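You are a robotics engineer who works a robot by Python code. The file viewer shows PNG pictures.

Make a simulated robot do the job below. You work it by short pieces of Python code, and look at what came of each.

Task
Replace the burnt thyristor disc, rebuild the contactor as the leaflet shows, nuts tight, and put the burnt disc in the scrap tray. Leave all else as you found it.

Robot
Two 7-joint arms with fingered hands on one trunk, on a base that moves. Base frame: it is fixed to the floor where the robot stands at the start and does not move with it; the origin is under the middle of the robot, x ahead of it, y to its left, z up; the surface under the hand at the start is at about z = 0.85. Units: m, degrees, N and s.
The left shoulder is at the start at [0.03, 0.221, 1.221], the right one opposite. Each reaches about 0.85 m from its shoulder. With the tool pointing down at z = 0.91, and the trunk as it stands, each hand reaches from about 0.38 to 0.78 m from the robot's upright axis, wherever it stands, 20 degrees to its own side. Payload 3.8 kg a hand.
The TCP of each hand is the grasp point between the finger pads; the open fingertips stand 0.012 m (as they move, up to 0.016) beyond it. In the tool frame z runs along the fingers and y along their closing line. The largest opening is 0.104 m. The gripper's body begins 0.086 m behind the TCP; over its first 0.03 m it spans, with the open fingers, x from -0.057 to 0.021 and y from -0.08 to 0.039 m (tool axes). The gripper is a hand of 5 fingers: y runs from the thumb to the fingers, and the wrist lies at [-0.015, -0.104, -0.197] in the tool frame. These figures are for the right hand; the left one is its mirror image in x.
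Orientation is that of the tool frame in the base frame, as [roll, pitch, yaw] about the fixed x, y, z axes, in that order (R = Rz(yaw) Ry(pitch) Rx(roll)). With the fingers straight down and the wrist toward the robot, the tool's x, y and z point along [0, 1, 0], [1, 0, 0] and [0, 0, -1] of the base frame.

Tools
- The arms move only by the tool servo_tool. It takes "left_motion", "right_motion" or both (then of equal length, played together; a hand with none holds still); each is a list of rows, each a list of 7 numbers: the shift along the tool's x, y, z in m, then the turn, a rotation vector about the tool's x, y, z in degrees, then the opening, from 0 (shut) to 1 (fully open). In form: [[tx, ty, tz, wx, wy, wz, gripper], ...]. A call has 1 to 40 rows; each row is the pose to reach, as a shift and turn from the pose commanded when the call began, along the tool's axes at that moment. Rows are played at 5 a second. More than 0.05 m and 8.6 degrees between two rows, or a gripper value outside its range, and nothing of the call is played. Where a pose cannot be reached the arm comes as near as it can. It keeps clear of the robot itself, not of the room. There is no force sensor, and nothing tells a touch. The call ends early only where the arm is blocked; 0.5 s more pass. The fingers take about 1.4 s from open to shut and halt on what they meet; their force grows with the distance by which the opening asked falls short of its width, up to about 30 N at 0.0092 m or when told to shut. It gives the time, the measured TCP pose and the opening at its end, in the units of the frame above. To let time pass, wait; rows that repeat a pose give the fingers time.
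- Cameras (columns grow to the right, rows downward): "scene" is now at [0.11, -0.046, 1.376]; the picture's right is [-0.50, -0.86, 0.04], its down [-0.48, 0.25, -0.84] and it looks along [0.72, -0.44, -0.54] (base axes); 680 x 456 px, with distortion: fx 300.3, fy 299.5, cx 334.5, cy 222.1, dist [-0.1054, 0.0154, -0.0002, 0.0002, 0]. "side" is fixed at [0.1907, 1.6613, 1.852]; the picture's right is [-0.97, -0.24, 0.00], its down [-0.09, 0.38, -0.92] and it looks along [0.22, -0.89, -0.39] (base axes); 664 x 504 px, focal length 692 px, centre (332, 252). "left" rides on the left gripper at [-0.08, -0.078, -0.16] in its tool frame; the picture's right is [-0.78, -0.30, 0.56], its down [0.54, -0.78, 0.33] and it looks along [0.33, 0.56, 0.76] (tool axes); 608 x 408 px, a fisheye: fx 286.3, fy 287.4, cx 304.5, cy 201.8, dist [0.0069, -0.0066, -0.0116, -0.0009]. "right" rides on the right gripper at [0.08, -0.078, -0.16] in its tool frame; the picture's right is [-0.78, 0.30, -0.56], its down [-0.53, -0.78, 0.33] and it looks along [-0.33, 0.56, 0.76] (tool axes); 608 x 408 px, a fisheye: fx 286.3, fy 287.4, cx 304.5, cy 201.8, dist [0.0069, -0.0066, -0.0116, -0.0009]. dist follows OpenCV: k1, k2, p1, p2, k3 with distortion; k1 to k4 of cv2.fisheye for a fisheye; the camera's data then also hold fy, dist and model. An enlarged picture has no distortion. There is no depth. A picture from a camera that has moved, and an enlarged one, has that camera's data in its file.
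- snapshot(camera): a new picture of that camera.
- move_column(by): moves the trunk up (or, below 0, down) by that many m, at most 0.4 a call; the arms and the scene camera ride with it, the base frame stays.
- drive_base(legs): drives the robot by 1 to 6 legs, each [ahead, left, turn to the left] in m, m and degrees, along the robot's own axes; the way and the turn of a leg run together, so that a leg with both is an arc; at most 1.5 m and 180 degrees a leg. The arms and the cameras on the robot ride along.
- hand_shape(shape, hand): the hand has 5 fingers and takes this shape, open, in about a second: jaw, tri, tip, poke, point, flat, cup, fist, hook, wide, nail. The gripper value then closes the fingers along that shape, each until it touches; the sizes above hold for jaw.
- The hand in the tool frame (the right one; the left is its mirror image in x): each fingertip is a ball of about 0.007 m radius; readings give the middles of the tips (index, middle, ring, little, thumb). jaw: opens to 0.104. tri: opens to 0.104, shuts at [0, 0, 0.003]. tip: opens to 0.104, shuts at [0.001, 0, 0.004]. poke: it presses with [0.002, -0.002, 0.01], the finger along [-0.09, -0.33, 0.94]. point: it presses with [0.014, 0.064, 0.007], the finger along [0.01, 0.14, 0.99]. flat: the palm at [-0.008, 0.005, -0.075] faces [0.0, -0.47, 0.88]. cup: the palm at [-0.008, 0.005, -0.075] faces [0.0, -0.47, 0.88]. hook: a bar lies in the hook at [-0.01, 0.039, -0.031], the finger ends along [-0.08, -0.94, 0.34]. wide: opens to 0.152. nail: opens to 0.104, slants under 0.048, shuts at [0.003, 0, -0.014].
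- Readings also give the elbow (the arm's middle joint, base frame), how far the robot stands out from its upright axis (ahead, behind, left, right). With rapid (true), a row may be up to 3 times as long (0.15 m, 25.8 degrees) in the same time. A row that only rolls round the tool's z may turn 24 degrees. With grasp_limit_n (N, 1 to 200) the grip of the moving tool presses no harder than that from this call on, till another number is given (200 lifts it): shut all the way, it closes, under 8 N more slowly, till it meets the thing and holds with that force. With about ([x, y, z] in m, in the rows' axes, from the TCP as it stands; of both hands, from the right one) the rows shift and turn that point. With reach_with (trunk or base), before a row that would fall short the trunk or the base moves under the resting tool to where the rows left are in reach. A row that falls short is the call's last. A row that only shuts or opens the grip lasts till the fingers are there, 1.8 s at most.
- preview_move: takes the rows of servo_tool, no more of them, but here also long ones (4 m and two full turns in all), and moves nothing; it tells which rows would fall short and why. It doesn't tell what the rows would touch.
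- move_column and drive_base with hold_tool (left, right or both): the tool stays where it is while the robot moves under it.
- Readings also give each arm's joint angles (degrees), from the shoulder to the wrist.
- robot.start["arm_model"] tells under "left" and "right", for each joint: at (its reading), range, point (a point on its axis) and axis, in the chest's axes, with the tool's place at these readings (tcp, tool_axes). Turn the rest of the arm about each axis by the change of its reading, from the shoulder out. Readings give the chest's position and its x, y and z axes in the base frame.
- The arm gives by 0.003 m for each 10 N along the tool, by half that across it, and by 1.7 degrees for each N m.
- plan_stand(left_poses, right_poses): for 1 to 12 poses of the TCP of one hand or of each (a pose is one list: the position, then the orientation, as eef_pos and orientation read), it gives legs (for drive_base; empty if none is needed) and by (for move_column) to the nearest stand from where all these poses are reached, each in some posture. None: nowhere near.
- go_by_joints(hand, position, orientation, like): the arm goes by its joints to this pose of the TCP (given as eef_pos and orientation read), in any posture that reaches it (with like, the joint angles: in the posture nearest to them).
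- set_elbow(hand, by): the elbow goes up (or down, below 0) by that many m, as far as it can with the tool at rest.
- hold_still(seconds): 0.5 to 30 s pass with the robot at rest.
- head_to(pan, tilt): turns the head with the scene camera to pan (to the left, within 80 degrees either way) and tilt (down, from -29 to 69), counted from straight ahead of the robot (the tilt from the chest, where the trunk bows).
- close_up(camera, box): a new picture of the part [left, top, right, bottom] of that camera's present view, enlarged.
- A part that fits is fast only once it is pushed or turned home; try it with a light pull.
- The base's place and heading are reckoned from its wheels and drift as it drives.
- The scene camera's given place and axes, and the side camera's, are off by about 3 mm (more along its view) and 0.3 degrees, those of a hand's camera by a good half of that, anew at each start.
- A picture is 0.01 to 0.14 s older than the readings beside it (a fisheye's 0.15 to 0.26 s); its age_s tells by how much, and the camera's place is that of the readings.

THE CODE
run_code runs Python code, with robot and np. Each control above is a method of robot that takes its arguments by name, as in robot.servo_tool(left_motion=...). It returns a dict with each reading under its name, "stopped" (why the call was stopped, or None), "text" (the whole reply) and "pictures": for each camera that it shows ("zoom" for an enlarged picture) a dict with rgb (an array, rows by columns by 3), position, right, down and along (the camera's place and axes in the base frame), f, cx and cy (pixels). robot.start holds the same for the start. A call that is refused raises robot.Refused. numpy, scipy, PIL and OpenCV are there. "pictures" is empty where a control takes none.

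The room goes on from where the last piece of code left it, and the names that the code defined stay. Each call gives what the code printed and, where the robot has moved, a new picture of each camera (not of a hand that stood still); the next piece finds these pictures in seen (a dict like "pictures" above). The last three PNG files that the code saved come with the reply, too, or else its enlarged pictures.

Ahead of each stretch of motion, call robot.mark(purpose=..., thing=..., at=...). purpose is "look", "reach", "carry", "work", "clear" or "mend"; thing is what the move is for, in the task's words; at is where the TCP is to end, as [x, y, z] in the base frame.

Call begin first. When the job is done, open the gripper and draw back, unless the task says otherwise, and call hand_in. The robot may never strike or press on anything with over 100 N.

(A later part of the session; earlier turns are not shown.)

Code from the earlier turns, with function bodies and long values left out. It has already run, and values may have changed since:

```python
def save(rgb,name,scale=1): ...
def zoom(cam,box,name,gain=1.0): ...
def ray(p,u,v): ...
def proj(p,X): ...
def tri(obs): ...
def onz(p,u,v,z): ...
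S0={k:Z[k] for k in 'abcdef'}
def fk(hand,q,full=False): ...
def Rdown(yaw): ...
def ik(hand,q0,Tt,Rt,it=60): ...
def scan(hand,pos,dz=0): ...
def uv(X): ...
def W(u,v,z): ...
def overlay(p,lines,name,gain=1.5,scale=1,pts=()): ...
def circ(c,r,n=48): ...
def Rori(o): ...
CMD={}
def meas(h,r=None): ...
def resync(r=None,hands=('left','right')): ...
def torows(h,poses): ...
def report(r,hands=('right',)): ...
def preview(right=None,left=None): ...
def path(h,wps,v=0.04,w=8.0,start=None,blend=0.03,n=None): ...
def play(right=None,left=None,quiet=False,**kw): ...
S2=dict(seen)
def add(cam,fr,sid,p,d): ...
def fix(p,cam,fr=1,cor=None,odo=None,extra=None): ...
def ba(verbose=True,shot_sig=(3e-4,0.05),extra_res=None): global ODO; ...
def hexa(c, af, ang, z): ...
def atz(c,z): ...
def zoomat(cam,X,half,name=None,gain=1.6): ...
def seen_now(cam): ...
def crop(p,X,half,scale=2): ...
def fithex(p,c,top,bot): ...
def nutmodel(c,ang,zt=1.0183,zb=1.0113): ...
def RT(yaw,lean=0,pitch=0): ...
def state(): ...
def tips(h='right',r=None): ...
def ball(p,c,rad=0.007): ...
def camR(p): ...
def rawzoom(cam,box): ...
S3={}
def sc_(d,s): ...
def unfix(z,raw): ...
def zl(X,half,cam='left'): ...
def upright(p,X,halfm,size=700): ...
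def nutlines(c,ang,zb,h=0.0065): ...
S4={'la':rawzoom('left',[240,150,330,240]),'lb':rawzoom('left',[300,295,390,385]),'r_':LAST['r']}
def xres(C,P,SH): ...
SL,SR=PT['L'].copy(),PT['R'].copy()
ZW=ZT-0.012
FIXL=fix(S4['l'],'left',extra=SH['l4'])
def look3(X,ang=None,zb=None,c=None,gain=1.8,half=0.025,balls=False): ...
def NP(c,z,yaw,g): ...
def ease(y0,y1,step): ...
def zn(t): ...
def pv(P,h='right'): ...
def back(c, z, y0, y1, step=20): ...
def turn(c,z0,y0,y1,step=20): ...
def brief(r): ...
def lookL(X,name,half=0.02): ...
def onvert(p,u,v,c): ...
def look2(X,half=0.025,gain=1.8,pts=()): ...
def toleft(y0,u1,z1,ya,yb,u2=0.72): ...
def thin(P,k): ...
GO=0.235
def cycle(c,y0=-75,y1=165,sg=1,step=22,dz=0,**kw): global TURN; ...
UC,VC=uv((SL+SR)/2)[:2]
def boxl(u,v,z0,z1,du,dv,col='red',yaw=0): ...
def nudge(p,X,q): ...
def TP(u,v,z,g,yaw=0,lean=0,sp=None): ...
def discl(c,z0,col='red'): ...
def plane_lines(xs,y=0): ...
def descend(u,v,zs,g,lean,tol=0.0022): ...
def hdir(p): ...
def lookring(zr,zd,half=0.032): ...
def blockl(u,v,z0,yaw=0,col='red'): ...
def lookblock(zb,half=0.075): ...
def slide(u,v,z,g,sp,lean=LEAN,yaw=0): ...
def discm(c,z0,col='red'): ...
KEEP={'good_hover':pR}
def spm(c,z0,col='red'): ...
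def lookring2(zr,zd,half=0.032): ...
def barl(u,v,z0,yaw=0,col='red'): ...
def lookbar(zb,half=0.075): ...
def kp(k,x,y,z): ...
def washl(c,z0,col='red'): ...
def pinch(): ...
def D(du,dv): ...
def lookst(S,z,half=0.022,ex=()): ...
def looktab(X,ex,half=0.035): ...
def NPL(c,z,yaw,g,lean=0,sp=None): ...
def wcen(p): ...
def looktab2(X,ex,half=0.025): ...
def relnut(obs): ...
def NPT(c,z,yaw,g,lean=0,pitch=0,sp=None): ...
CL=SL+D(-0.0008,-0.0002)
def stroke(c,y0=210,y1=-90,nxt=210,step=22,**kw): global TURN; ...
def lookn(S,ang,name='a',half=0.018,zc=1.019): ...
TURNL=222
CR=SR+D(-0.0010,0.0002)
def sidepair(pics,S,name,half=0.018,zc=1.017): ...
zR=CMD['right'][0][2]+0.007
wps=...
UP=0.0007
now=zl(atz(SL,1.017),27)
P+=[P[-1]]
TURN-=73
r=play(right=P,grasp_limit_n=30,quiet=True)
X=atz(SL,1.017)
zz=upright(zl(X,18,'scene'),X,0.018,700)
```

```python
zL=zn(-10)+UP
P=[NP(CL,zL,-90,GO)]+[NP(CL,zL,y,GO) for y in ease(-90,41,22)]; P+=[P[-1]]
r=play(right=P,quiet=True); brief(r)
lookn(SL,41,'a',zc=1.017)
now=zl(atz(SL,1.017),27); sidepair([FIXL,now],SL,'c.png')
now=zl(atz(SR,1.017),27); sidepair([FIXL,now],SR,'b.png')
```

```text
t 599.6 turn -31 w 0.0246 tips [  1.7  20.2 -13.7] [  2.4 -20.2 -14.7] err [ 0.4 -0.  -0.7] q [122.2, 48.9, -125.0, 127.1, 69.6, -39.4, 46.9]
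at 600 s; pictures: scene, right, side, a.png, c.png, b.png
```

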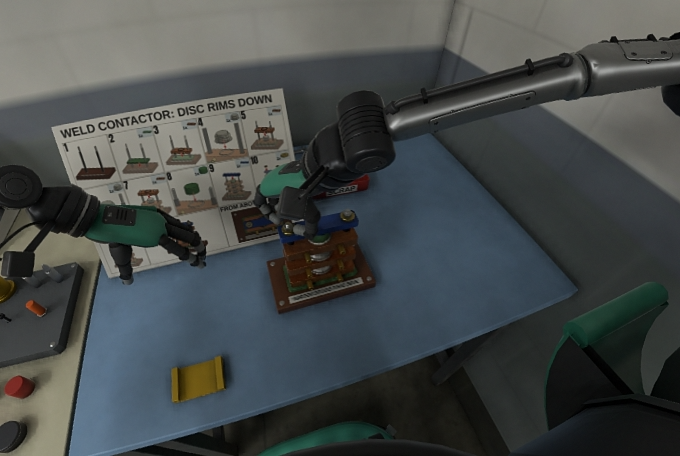

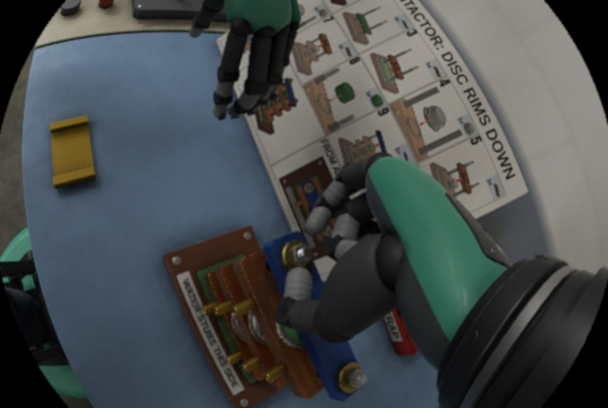

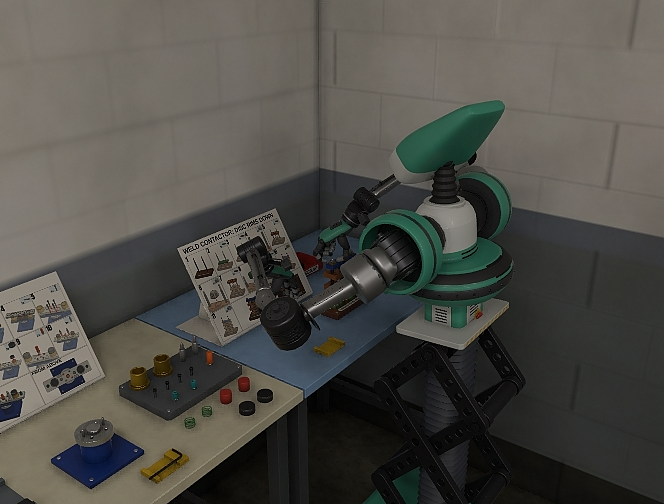

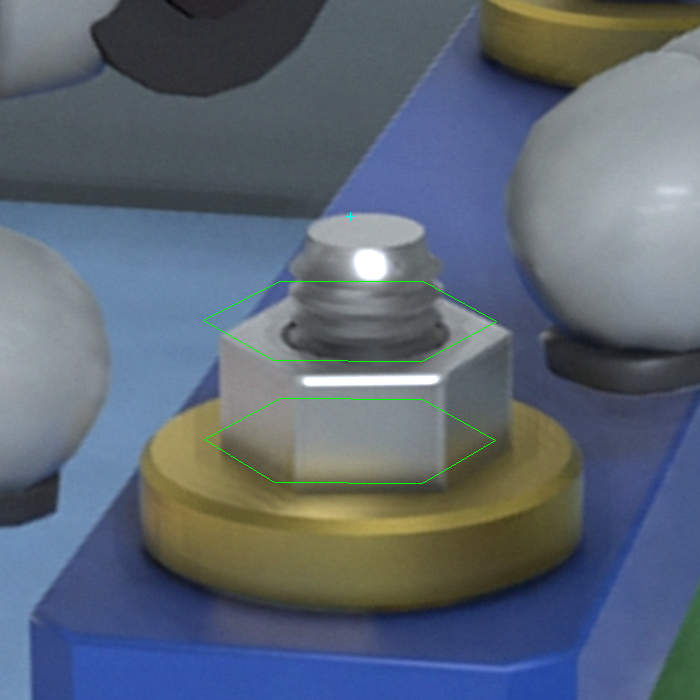

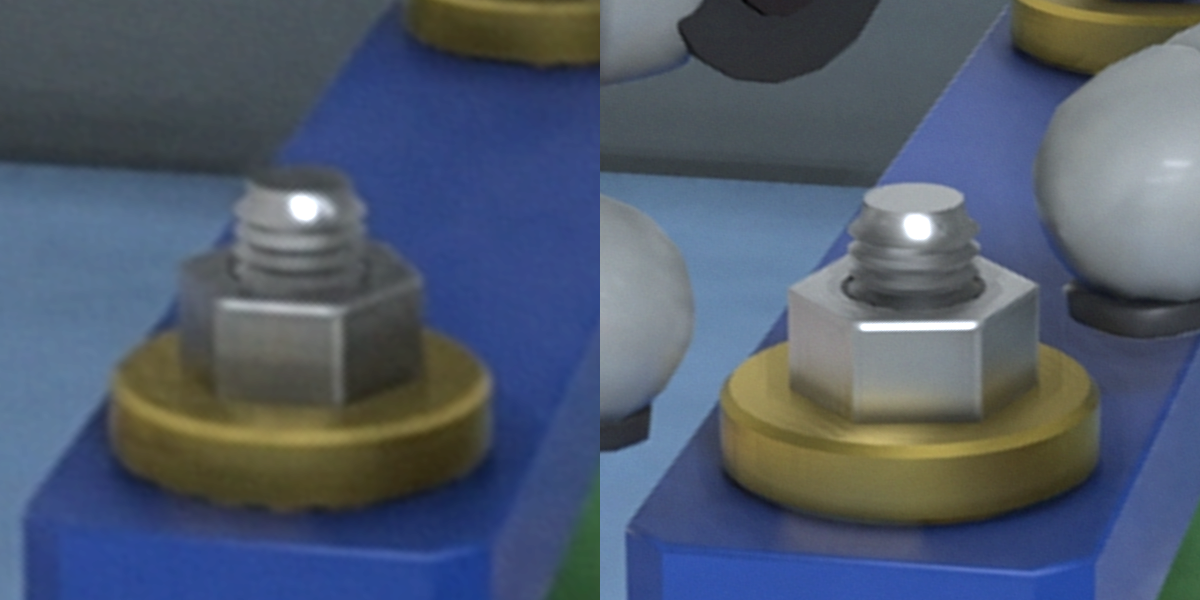

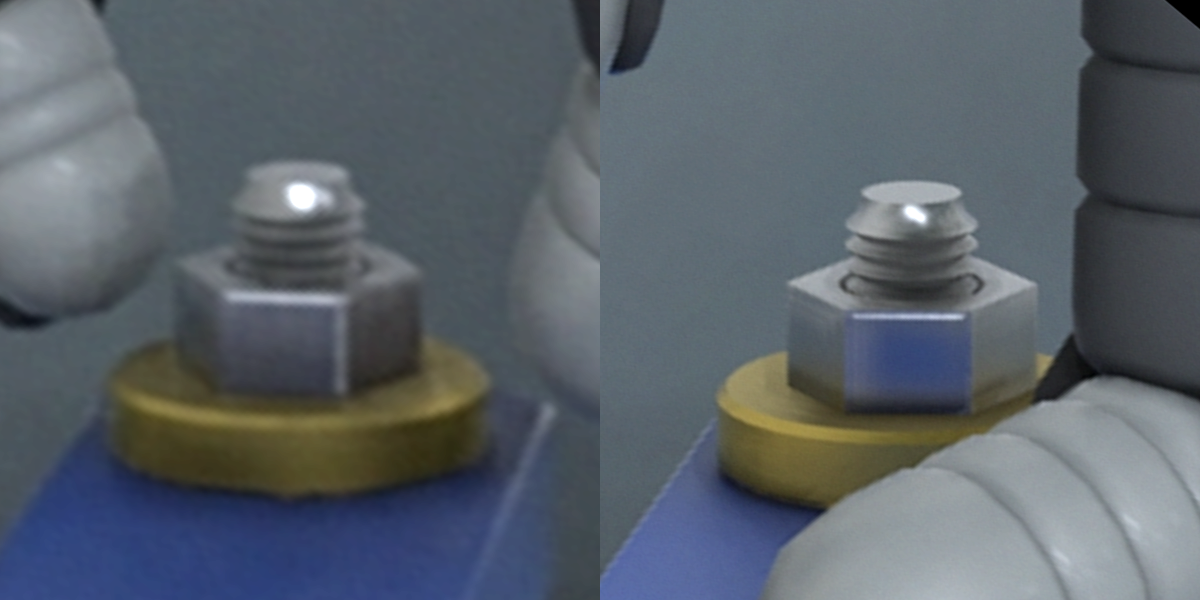

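```python
from scipy import ndimage as ndi
print(FIXL['f'],S3['l']['f'],S4['l']['f'])
def depth(p,S,show=None):
    zz=upright(p,atz(S,1.020),0.012,480); g=zz['rgb'].astype(float).mean(2); g=ndi.gaussian_filter(g,3)
    sub=g[60:260,120:400]; y0,x0=np.unravel_index(np.argmax(sub),sub.shape); y0+=60; x0+=120
    w=g[y0-25:y0+26,x0-25:x0+26]; w=np.clip(w-(0.75*w.max()+0.25*np.median(w)),0,None); yy,xx=np.mgrid[-25:26,-25:26]
    ys=y0+(w*yy).sum()/w.sum(); xs=x0+(w*xx).sum()/w.sum()
    # bright upper edge of the front flat, in columns under the stud
    pts=[]
    for x in range(int(xs)-35,int(xs)+26,6):
        col=g[int(ys)+98:int(ys)+145,x-3:x+4].mean(1); k=np.argmax(col)
        if 3<k<len(col)-4:
            a,b,c_=col[k-3],col[k],col[k+3]; pts.append((x,int(ys)+98+k+3*0.5*(a-c_)/(a-2*b+c_)))
    pts=np.array(pts); m,b=np.polyfit(pts[:,0]-(xs-5),pts[:,1],1)
    if show is not None: show.append(np.clip(zz['rgb']*1.8,0,255))
    return round(ys,1),round(b-ys,2),round(m,3),len(pts)
X=atz(W(UC,VC,0),0.97); q=proj({**S2['left'],**{k:FIXL[k] for k in ('position','right','down','along')}},X)[0]
half=304*286.3/FIXL['f']; print(half)
nowb=zl(X,half)
for S,nm in ((SL,'L'),(SR,'R')):
    sh=[]
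    for p,n in ((S3['l'],'S3'),(FIXL,'FIXL'),(S4['l'],'S4'),(nowb,'now blurred'),(zl(atz(S,1.02),27),'now')):
        try: print(nm,n,depth(p,S,sh))
        except Exception as e: print(nm,n,'fail',e)
    save(np.hstack(sh[1:]),('a' if nm=='L' else 'b')+'.png')
```

```text
696.1 634.9 696.1
125.03261025714696
L S3 (np.float64(205.5), np.float64(122.06), np.float64(0.067), 11)
L FIXL (np.float64(187.1), np.float64(120.65), np.float64(0.063), 11)
L S4 (np.float64(162.8), np.float64(121.43), np.float64(0.065), 11)
L now blurred (np.float64(205.8), np.float64(118.17), np.float64(-0.017), 11)
L now (np.float64(210.1), np.float64(118.02), np.float64(-0.012), 11)
R S3 (np.float64(183.0), np.float64(123.34), np.float64(0.04), 11)
R FIXL (np.float64(174.0), np.float64(122.17), np.float64(0.034), 11)
R S4 (np.float64(142.4), np.float64(122.75), np.float64(0.035), 11)
R now blurred (np.float64(192.1), np.float64(120.54), np.float64(0.043), 11)
R now (np.float64(194.2), np.float64(123.19), np.float64(0.011), 11)
at 600 s; pictures: a.png, b.png
```

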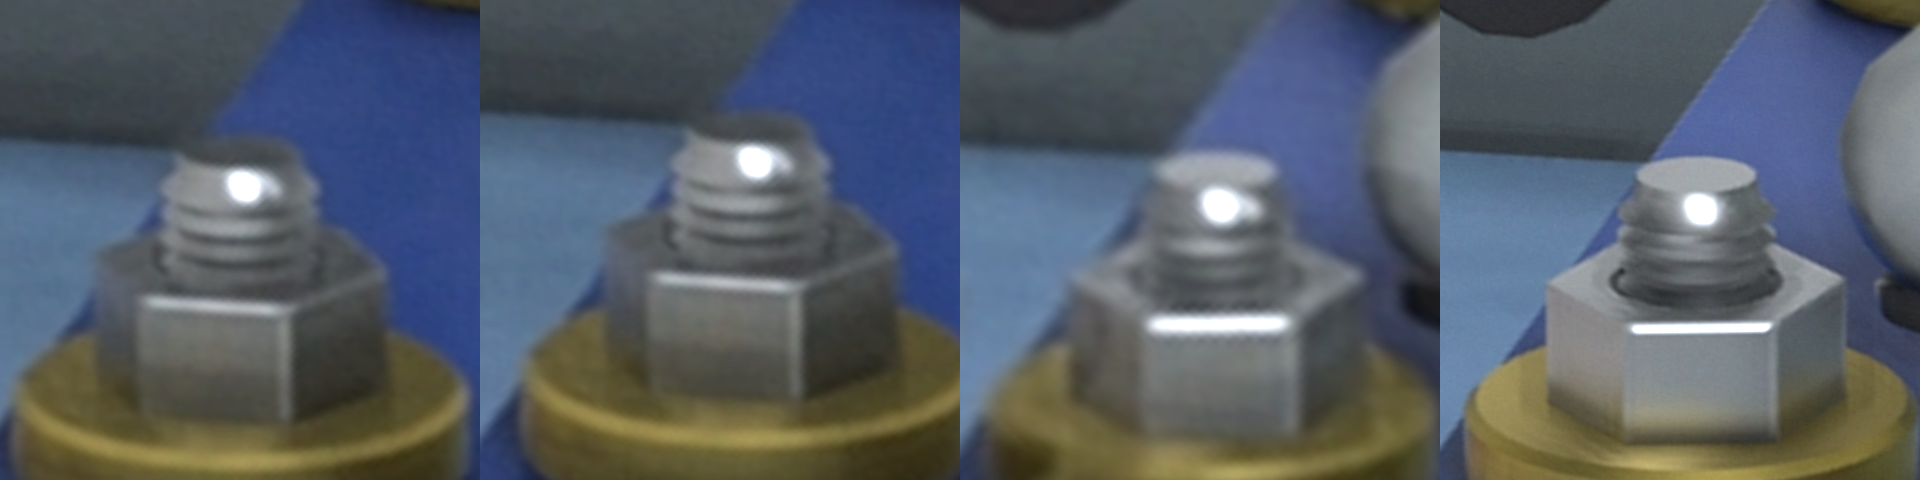

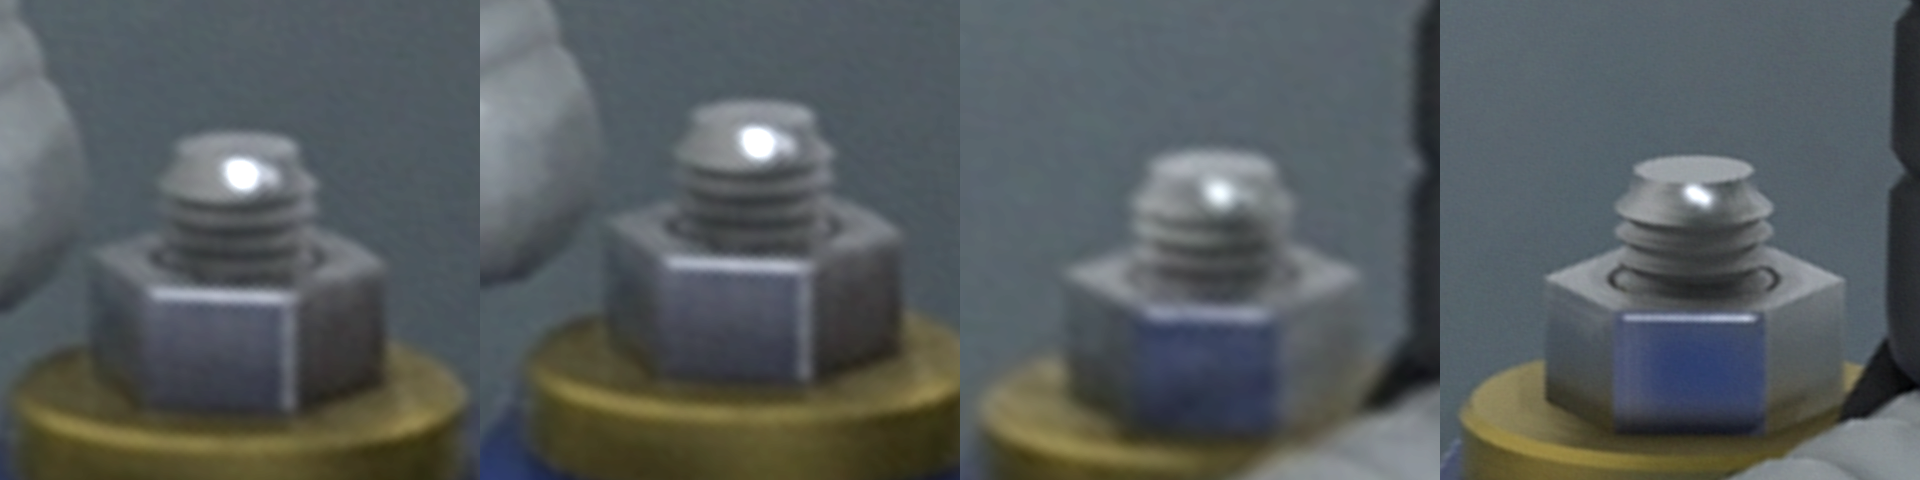

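```python
z=rawzoom('right',[225,10,345,160]); save(np.clip(np.rot90(z['rgb'],1)*1.6,0,255),'a.png',1.3)
ims=[np.clip(S0[k]['rgb']*1.5,0,255) for k in ('span','tray')]
save(np.hstack(ims),'b.png')
save(np.clip(S0['a']['rgb']*1.5,0,255),'c.png',1.5)
```

```text
at 600 s; pictures: a.png, b.png, c.png
```

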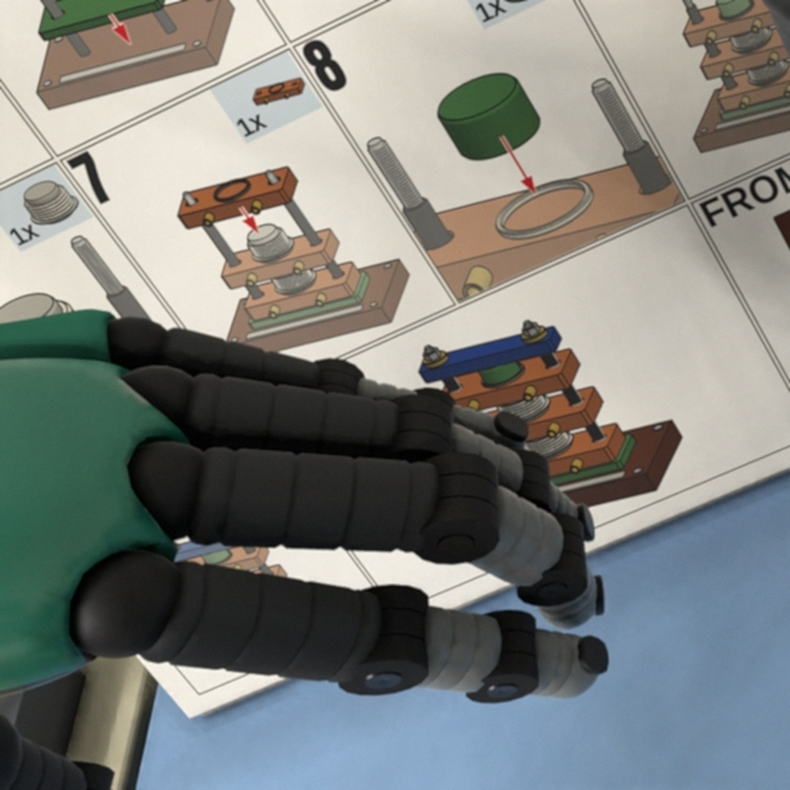

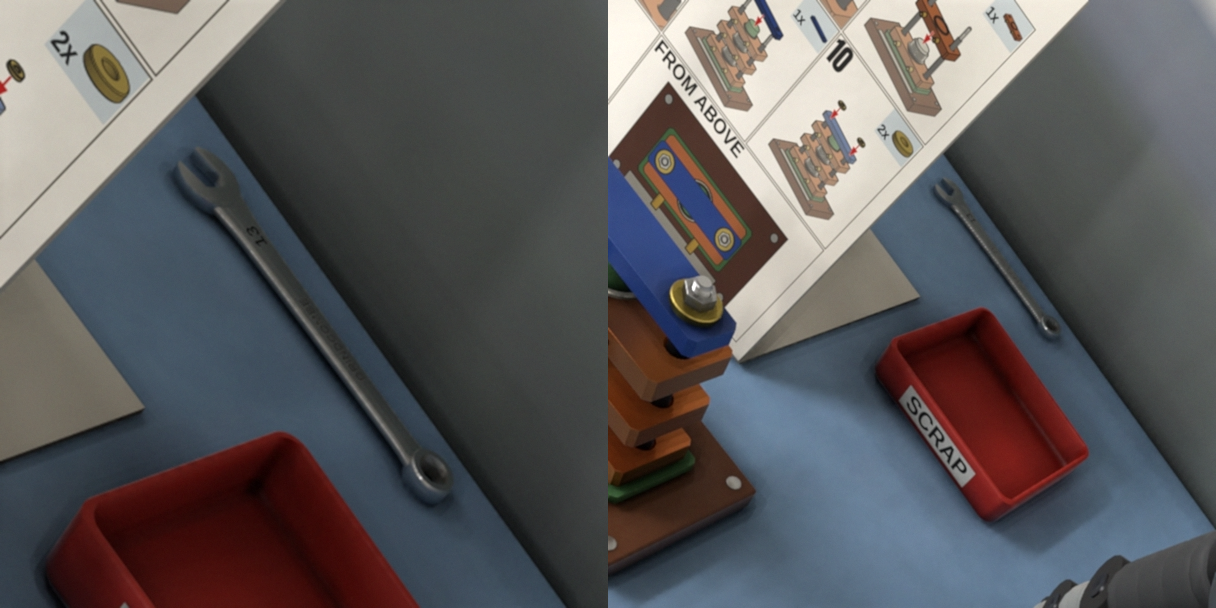

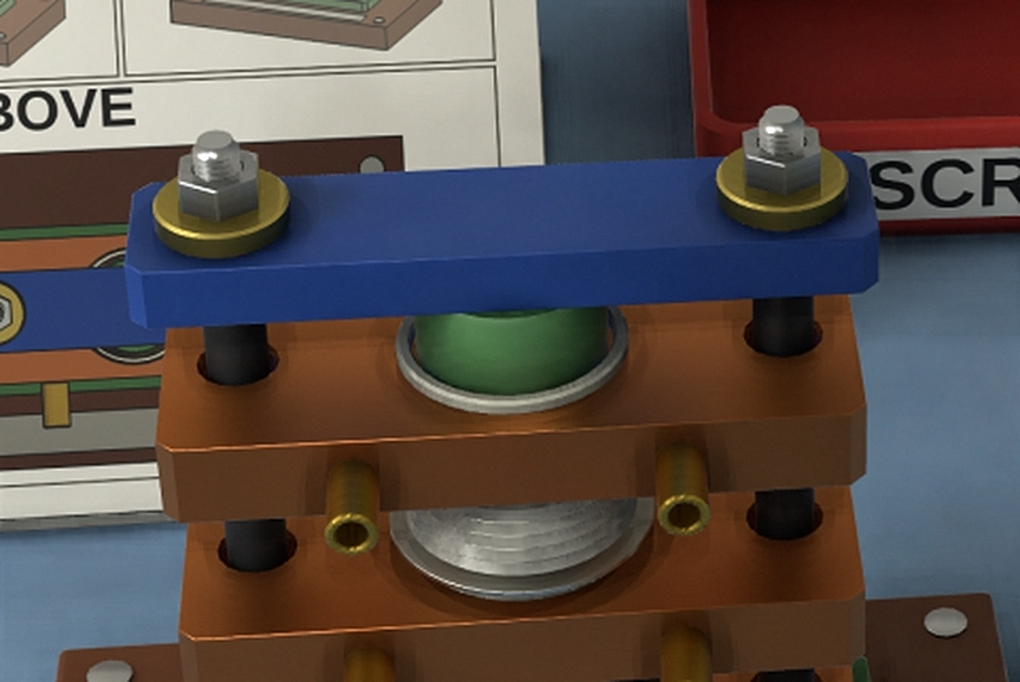

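```python
save(np.clip(S0['la']['rgb']*1.5,0,255),'a.png')
save(np.clip(S0['lc']['rgb']*1.5,0,255),'b.png')
save(np.clip(S2['scene']['rgb'][80:290,40:320]*1.5,0,255),'c.png',3.5)
```

```text
at 600 s; pictures: a.png, b.png, c.png
```

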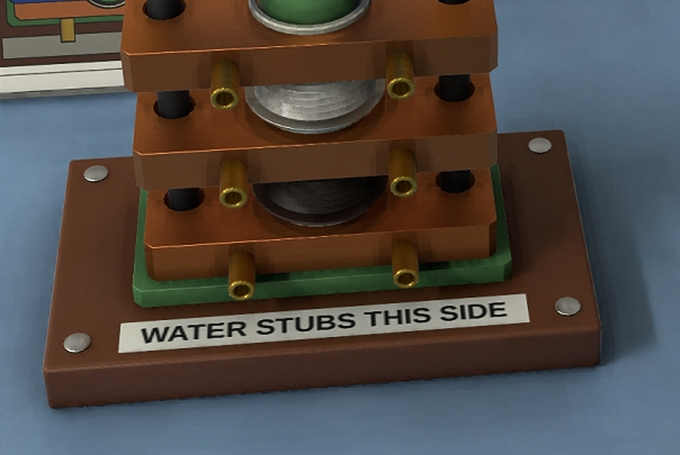

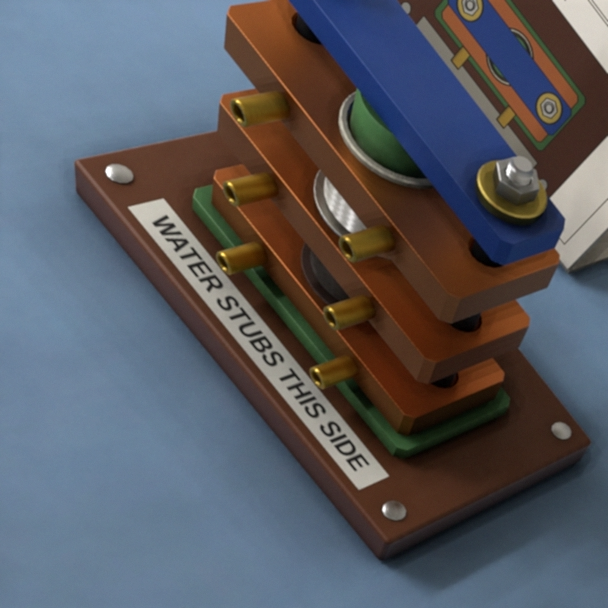

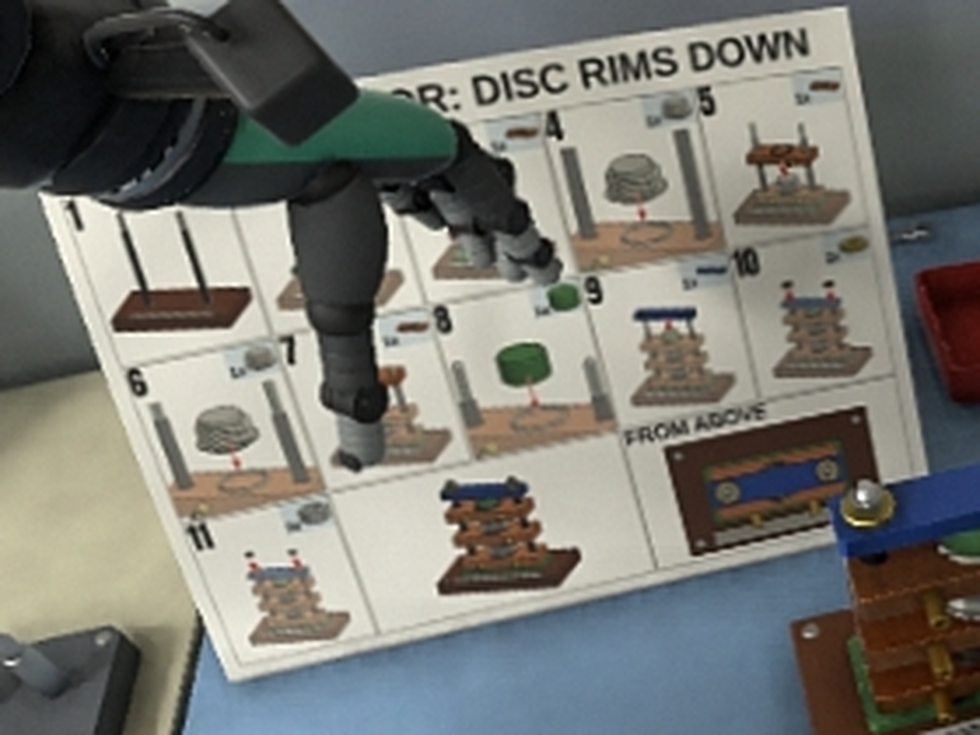

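```python
zL=ZW+0.0001
P=[NP(CL,zL,43,GO),NP(CL,zL,43,0),NP(CL,zL,43,0)]+[NP(CL,zL,y,0) for y in ease(43,10,6)]; P+=[P[-1]]
r=play(right=P,grasp_limit_n=200,quiet=True); brief(r)
lookst(SL,1.017,half=0.018,ex=nutlines(SL,10,ZW))
```

```text
t 602.5 turn -31 w 0.0067 tips [  3.6   8.7 -14.7] [ -0.2 -13.9 -13.8] err [ 2.3 -0.6  1.5] q [120.4, 42.0, -120.7, 130.4, 57.6, -62.0, 88.9]
at 602 s; pictures: scene, right, side, a.png, b.png, c.png
```

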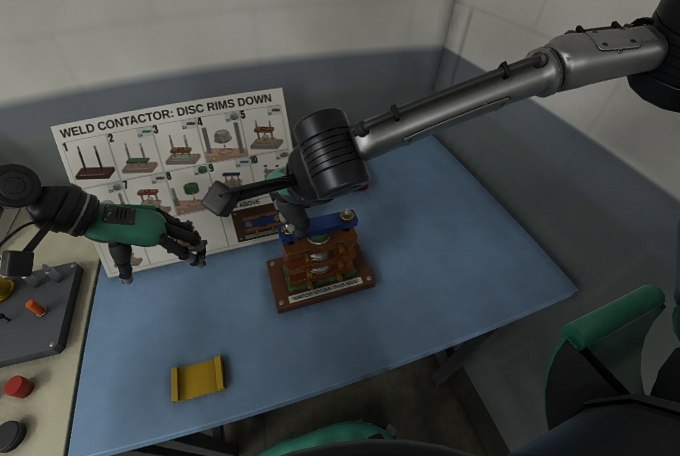

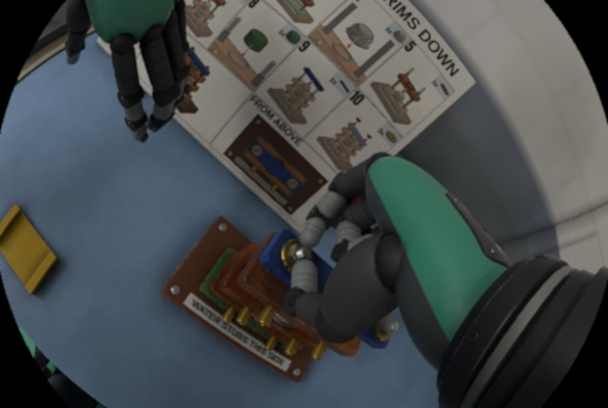

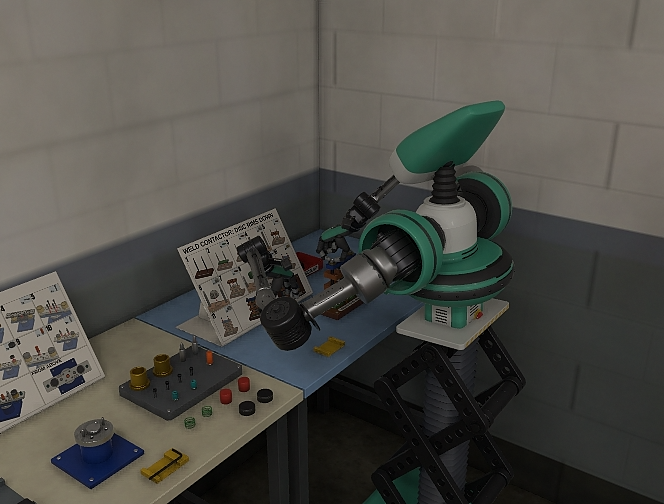

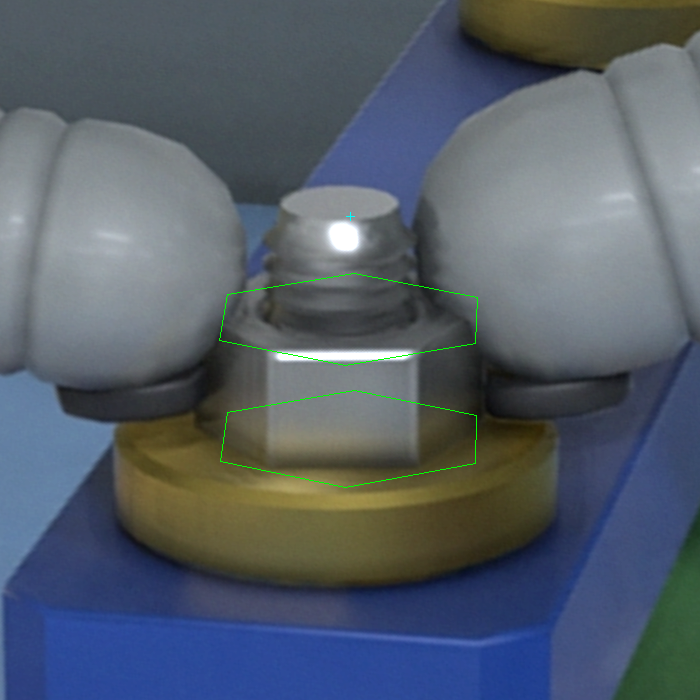

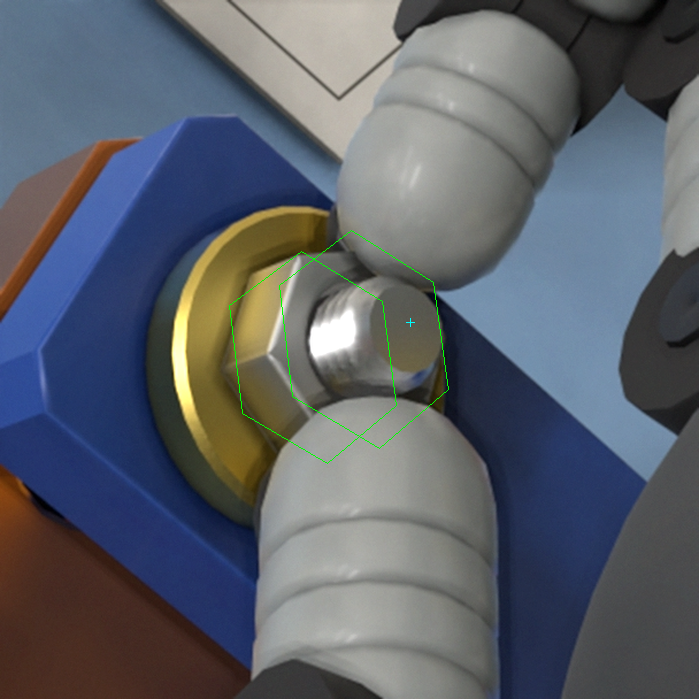

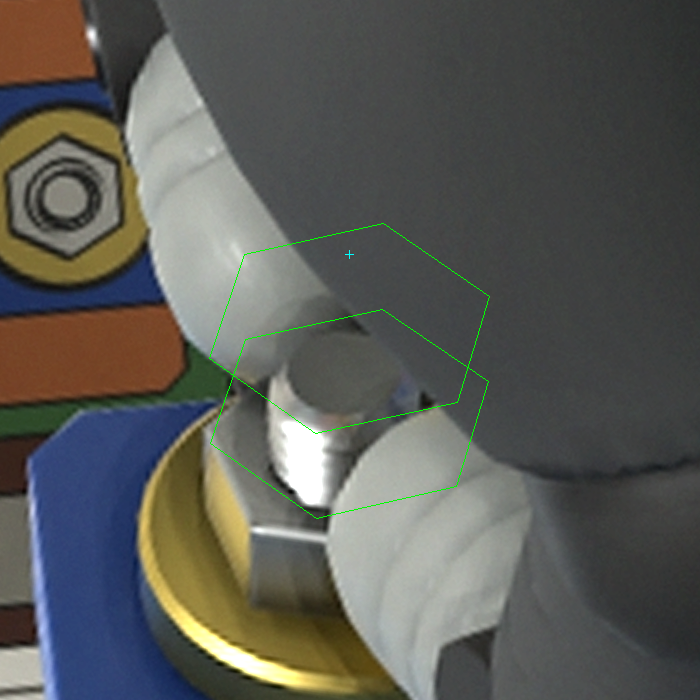

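```python
robot.mark(purpose='reach',thing='right nut',at=[float(x) for x in NP(CR,ZW,39,0)[0]])
P=[NP(CL,zL+0.0005,10,GO),NP(CL,zL+0.003,10,GO)]
wps=[NP(CL,1.034,15,GO)+(0.012,),NP(CR+D(0.002,0.048),1.042,27,GO),NP(CR,1.034,37,GO),NP(CR,ZW+0.0004,39,GO)+(0.009,)]
P+=path('right',wps,start=P[-1],v=0.03); P+=[P[-1]]
print(len(P),pv(P))
r=play(right=P,quiet=True); brief(r)
KEEP['R_before']=zl(atz(SR,1.02),27); KEEP['L_after']=zl(atz(SL,1.02),27)
sh=[]; print('R',depth(KEEP['R_before'],SR,sh),'L',depth(KEEP['L_after'],SL,sh))
robot.mark(purpose='work',thing='right nut',at=[float(x) for x in NP(CR,ZW,6,0)[0]])
zR=ZW+0.0001
P=[NP(CR,zR,39,GO),NP(CR,zR,39,0),NP(CR,zR,39,0)]+[NP(CR,zR,y,0) for y in ease(39,6,6)]; P+=[P[-1]]
r=play(right=P,grasp_limit_n=200,quiet=True); brief(r)
lookst(SR,1.017,half=0.018,ex=nutlines(SR,6,ZW))
save(np.hstack(sh),'c.png')
```

```text
12 every row is in reach
t 606.1 turn -31 w 0.0258 tips [  2.2  20.  -14.4] [  1.2 -20.4 -14.4] err [ 0.7  0.  -0.9] q [117.9, 71.1, -120.9, 129.7, 75.9, -44.3, 24.7]
R (np.float64(169.5), np.float64(119.5), np.float64(0.007), 11) L (np.float64(182.8), np.float64(118.12), np.float64(-0.009), 11)
t 609.5 turn -31 w 0.0065 tips [  2.4  10.  -13.6] [  0.7 -13.2 -15.1] err [ 1.  -0.7 -0.4] q [116.2, 65.3, -118.7, 136.1, 53.9, -63.5, 74.7]
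at 609 s; pictures: scene, right, side, a.png, b.png, c.png
```

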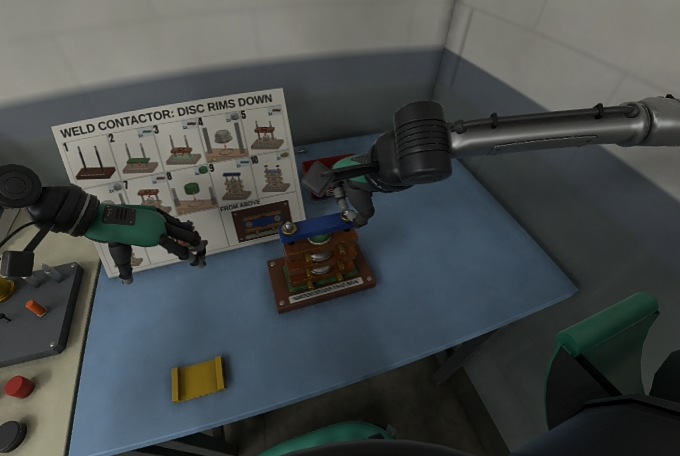

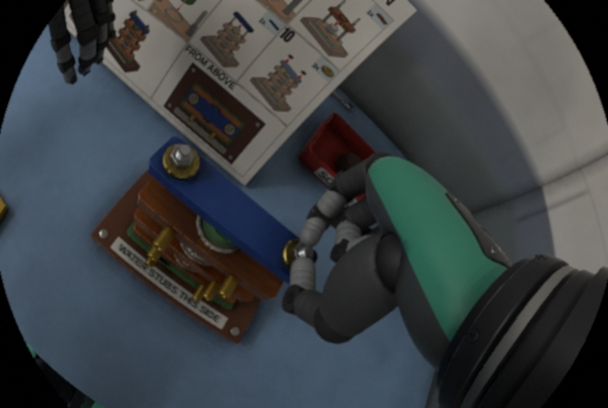

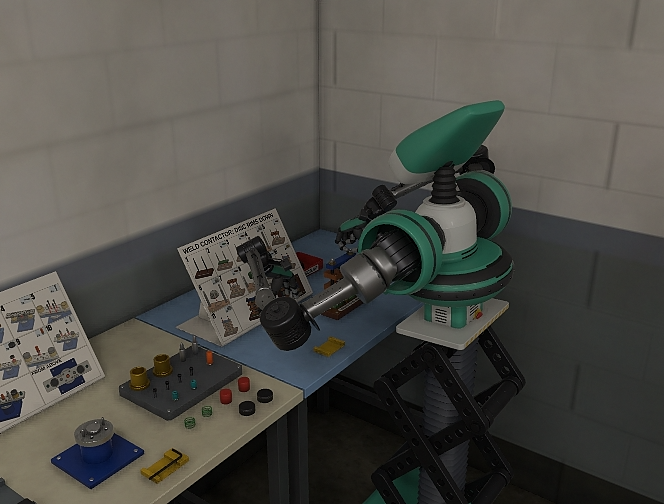

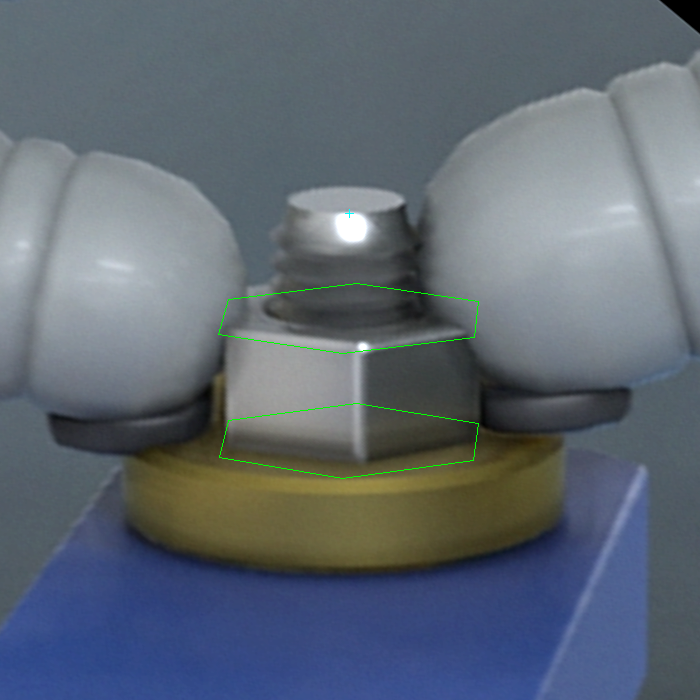

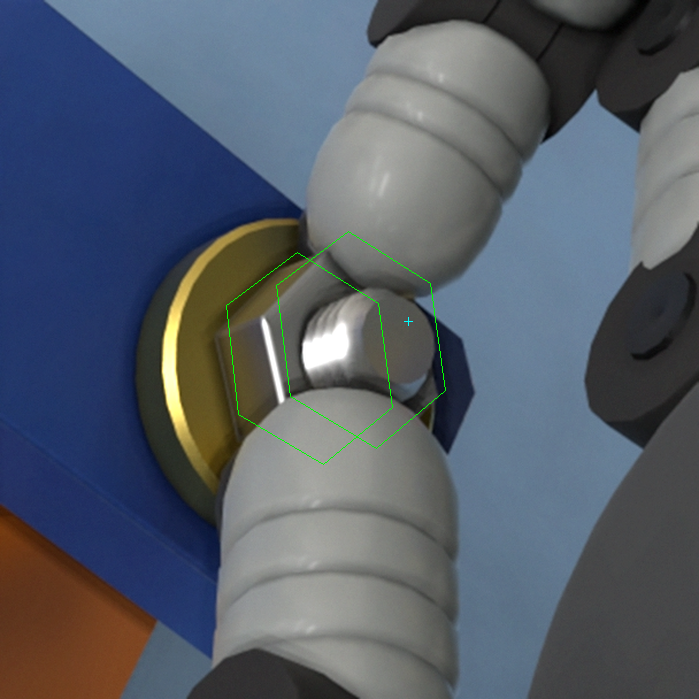

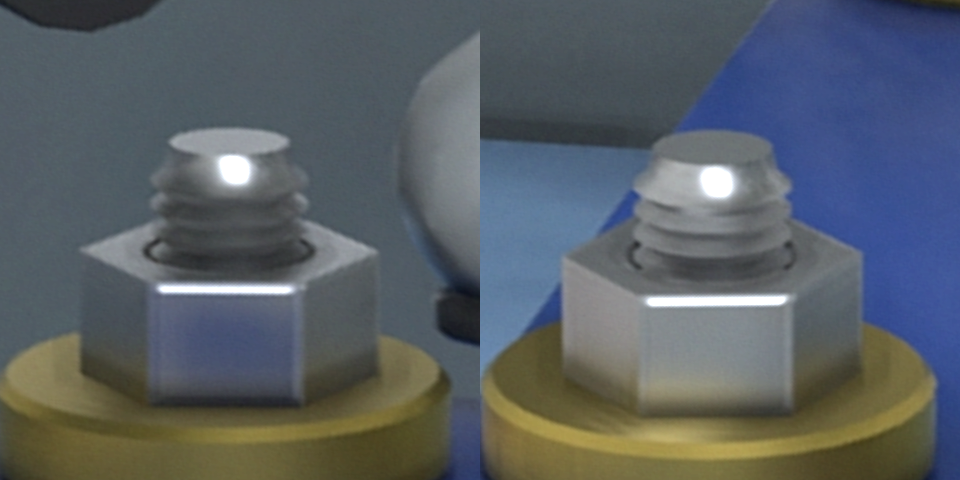

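```python
P=[NP(CR,zR,y,0) for y in ease(6,-30,6)]; P+=[P[-1]]
r=play(right=P,quiet=True); brief(r)
lookst(SR,1.017,half=0.018,ex=nutlines(SR,-30,ZW))
```

```text
t 611.4 turn -31 w 0.0064 tips [  2.4  10.  -13.6] [  0.7 -13.2 -15.1] err [ 1.7 -0.3  0.1] q [114.1, 50.3, -114.8, 132.8, 58.6, -89.0, 114.1]
at 611 s; pictures: scene, right, side, a.png, b.png, c.png
```

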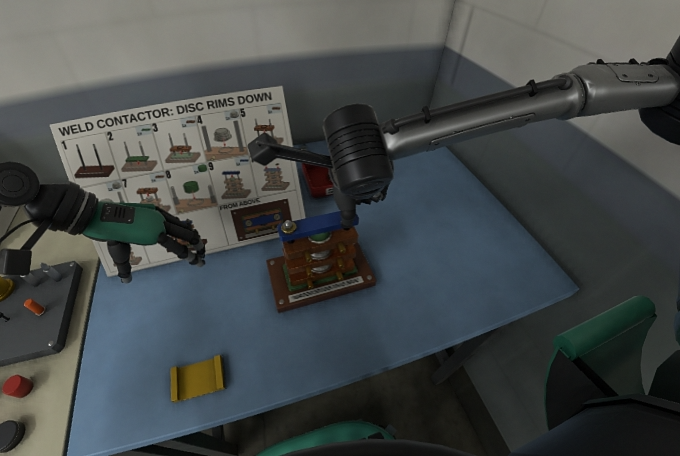

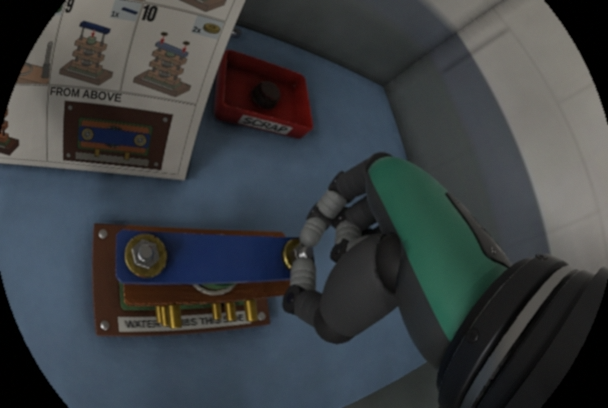

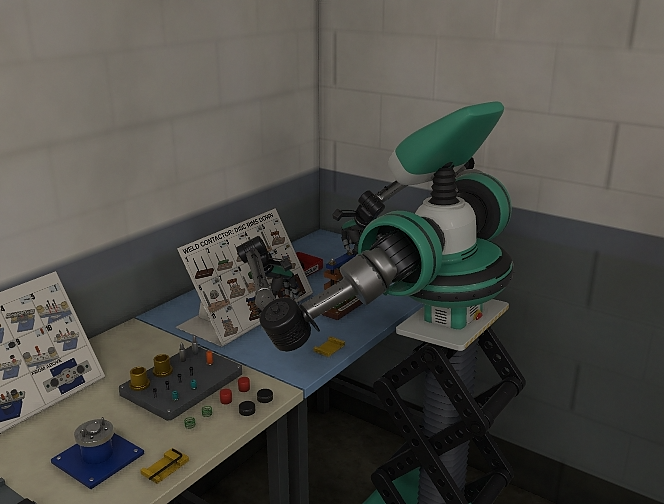

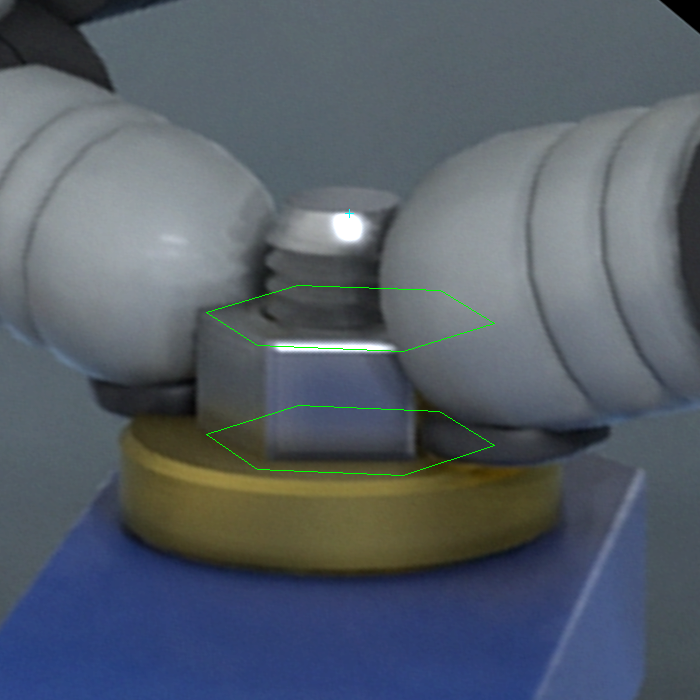

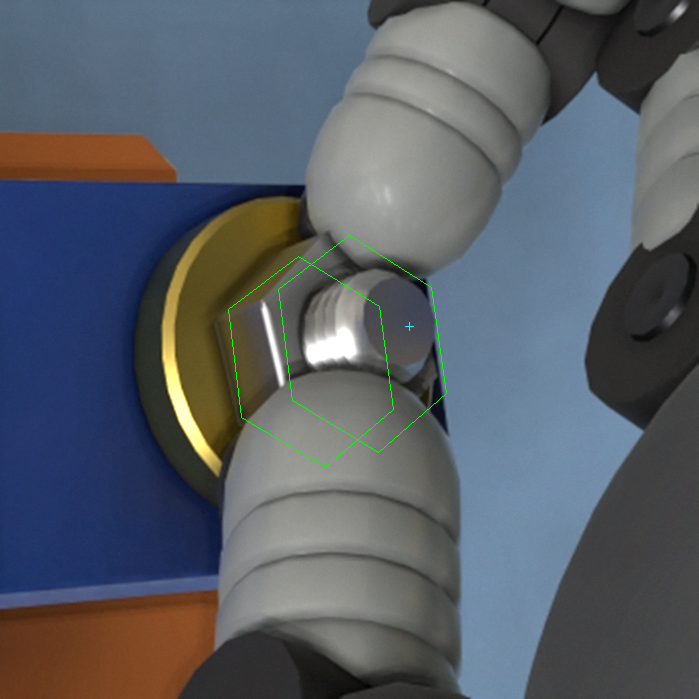

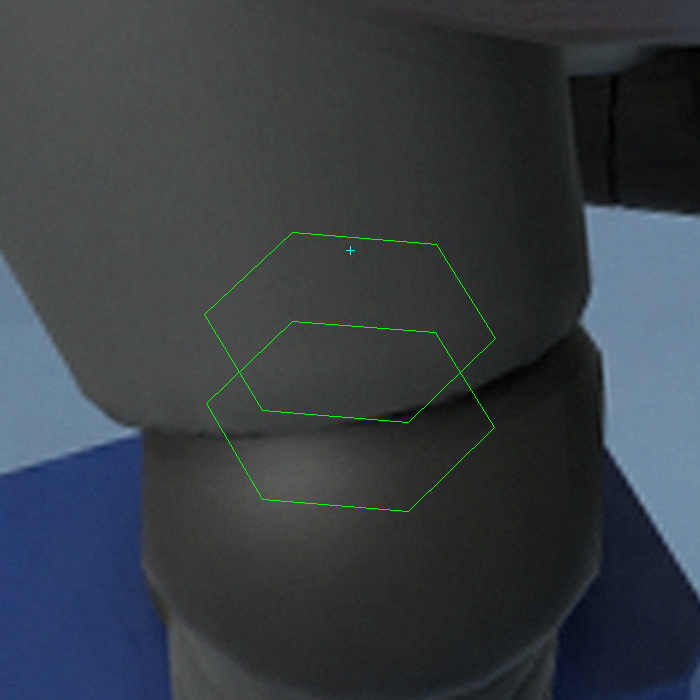

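```python
print('R',depth(zl(atz(SR,1.02),27),SR))
P=[NP(CR,zR,y,0) for y in ease(-30,-66,6)]; P+=[P[-1]]
r=play(right=P,quiet=True); brief(r)
lookst(SR,1.017,half=0.018,ex=nutlines(SR,-66,ZW))
print('L',depth(zl(atz(SL,1.02),27),SL))
```

```text
R (np.float64(171.9), np.float64(123.35), np.float64(0.005), 11)
t 613.5 turn -31 w 0.0068 tips [  2.4  10.  -13.6] [  0.7 -13.2 -15.1] err [ 2.4 -1.4  0.3] q [112.0, 37.4, -112.3, 120.7, 76.1, -104.2, 145.6]
L (np.float64(141.9), np.float64(120.72), np.float64(-0.008), 11)
at 613 s; pictures: scene, right, side, a.png, b.png, c.png
```

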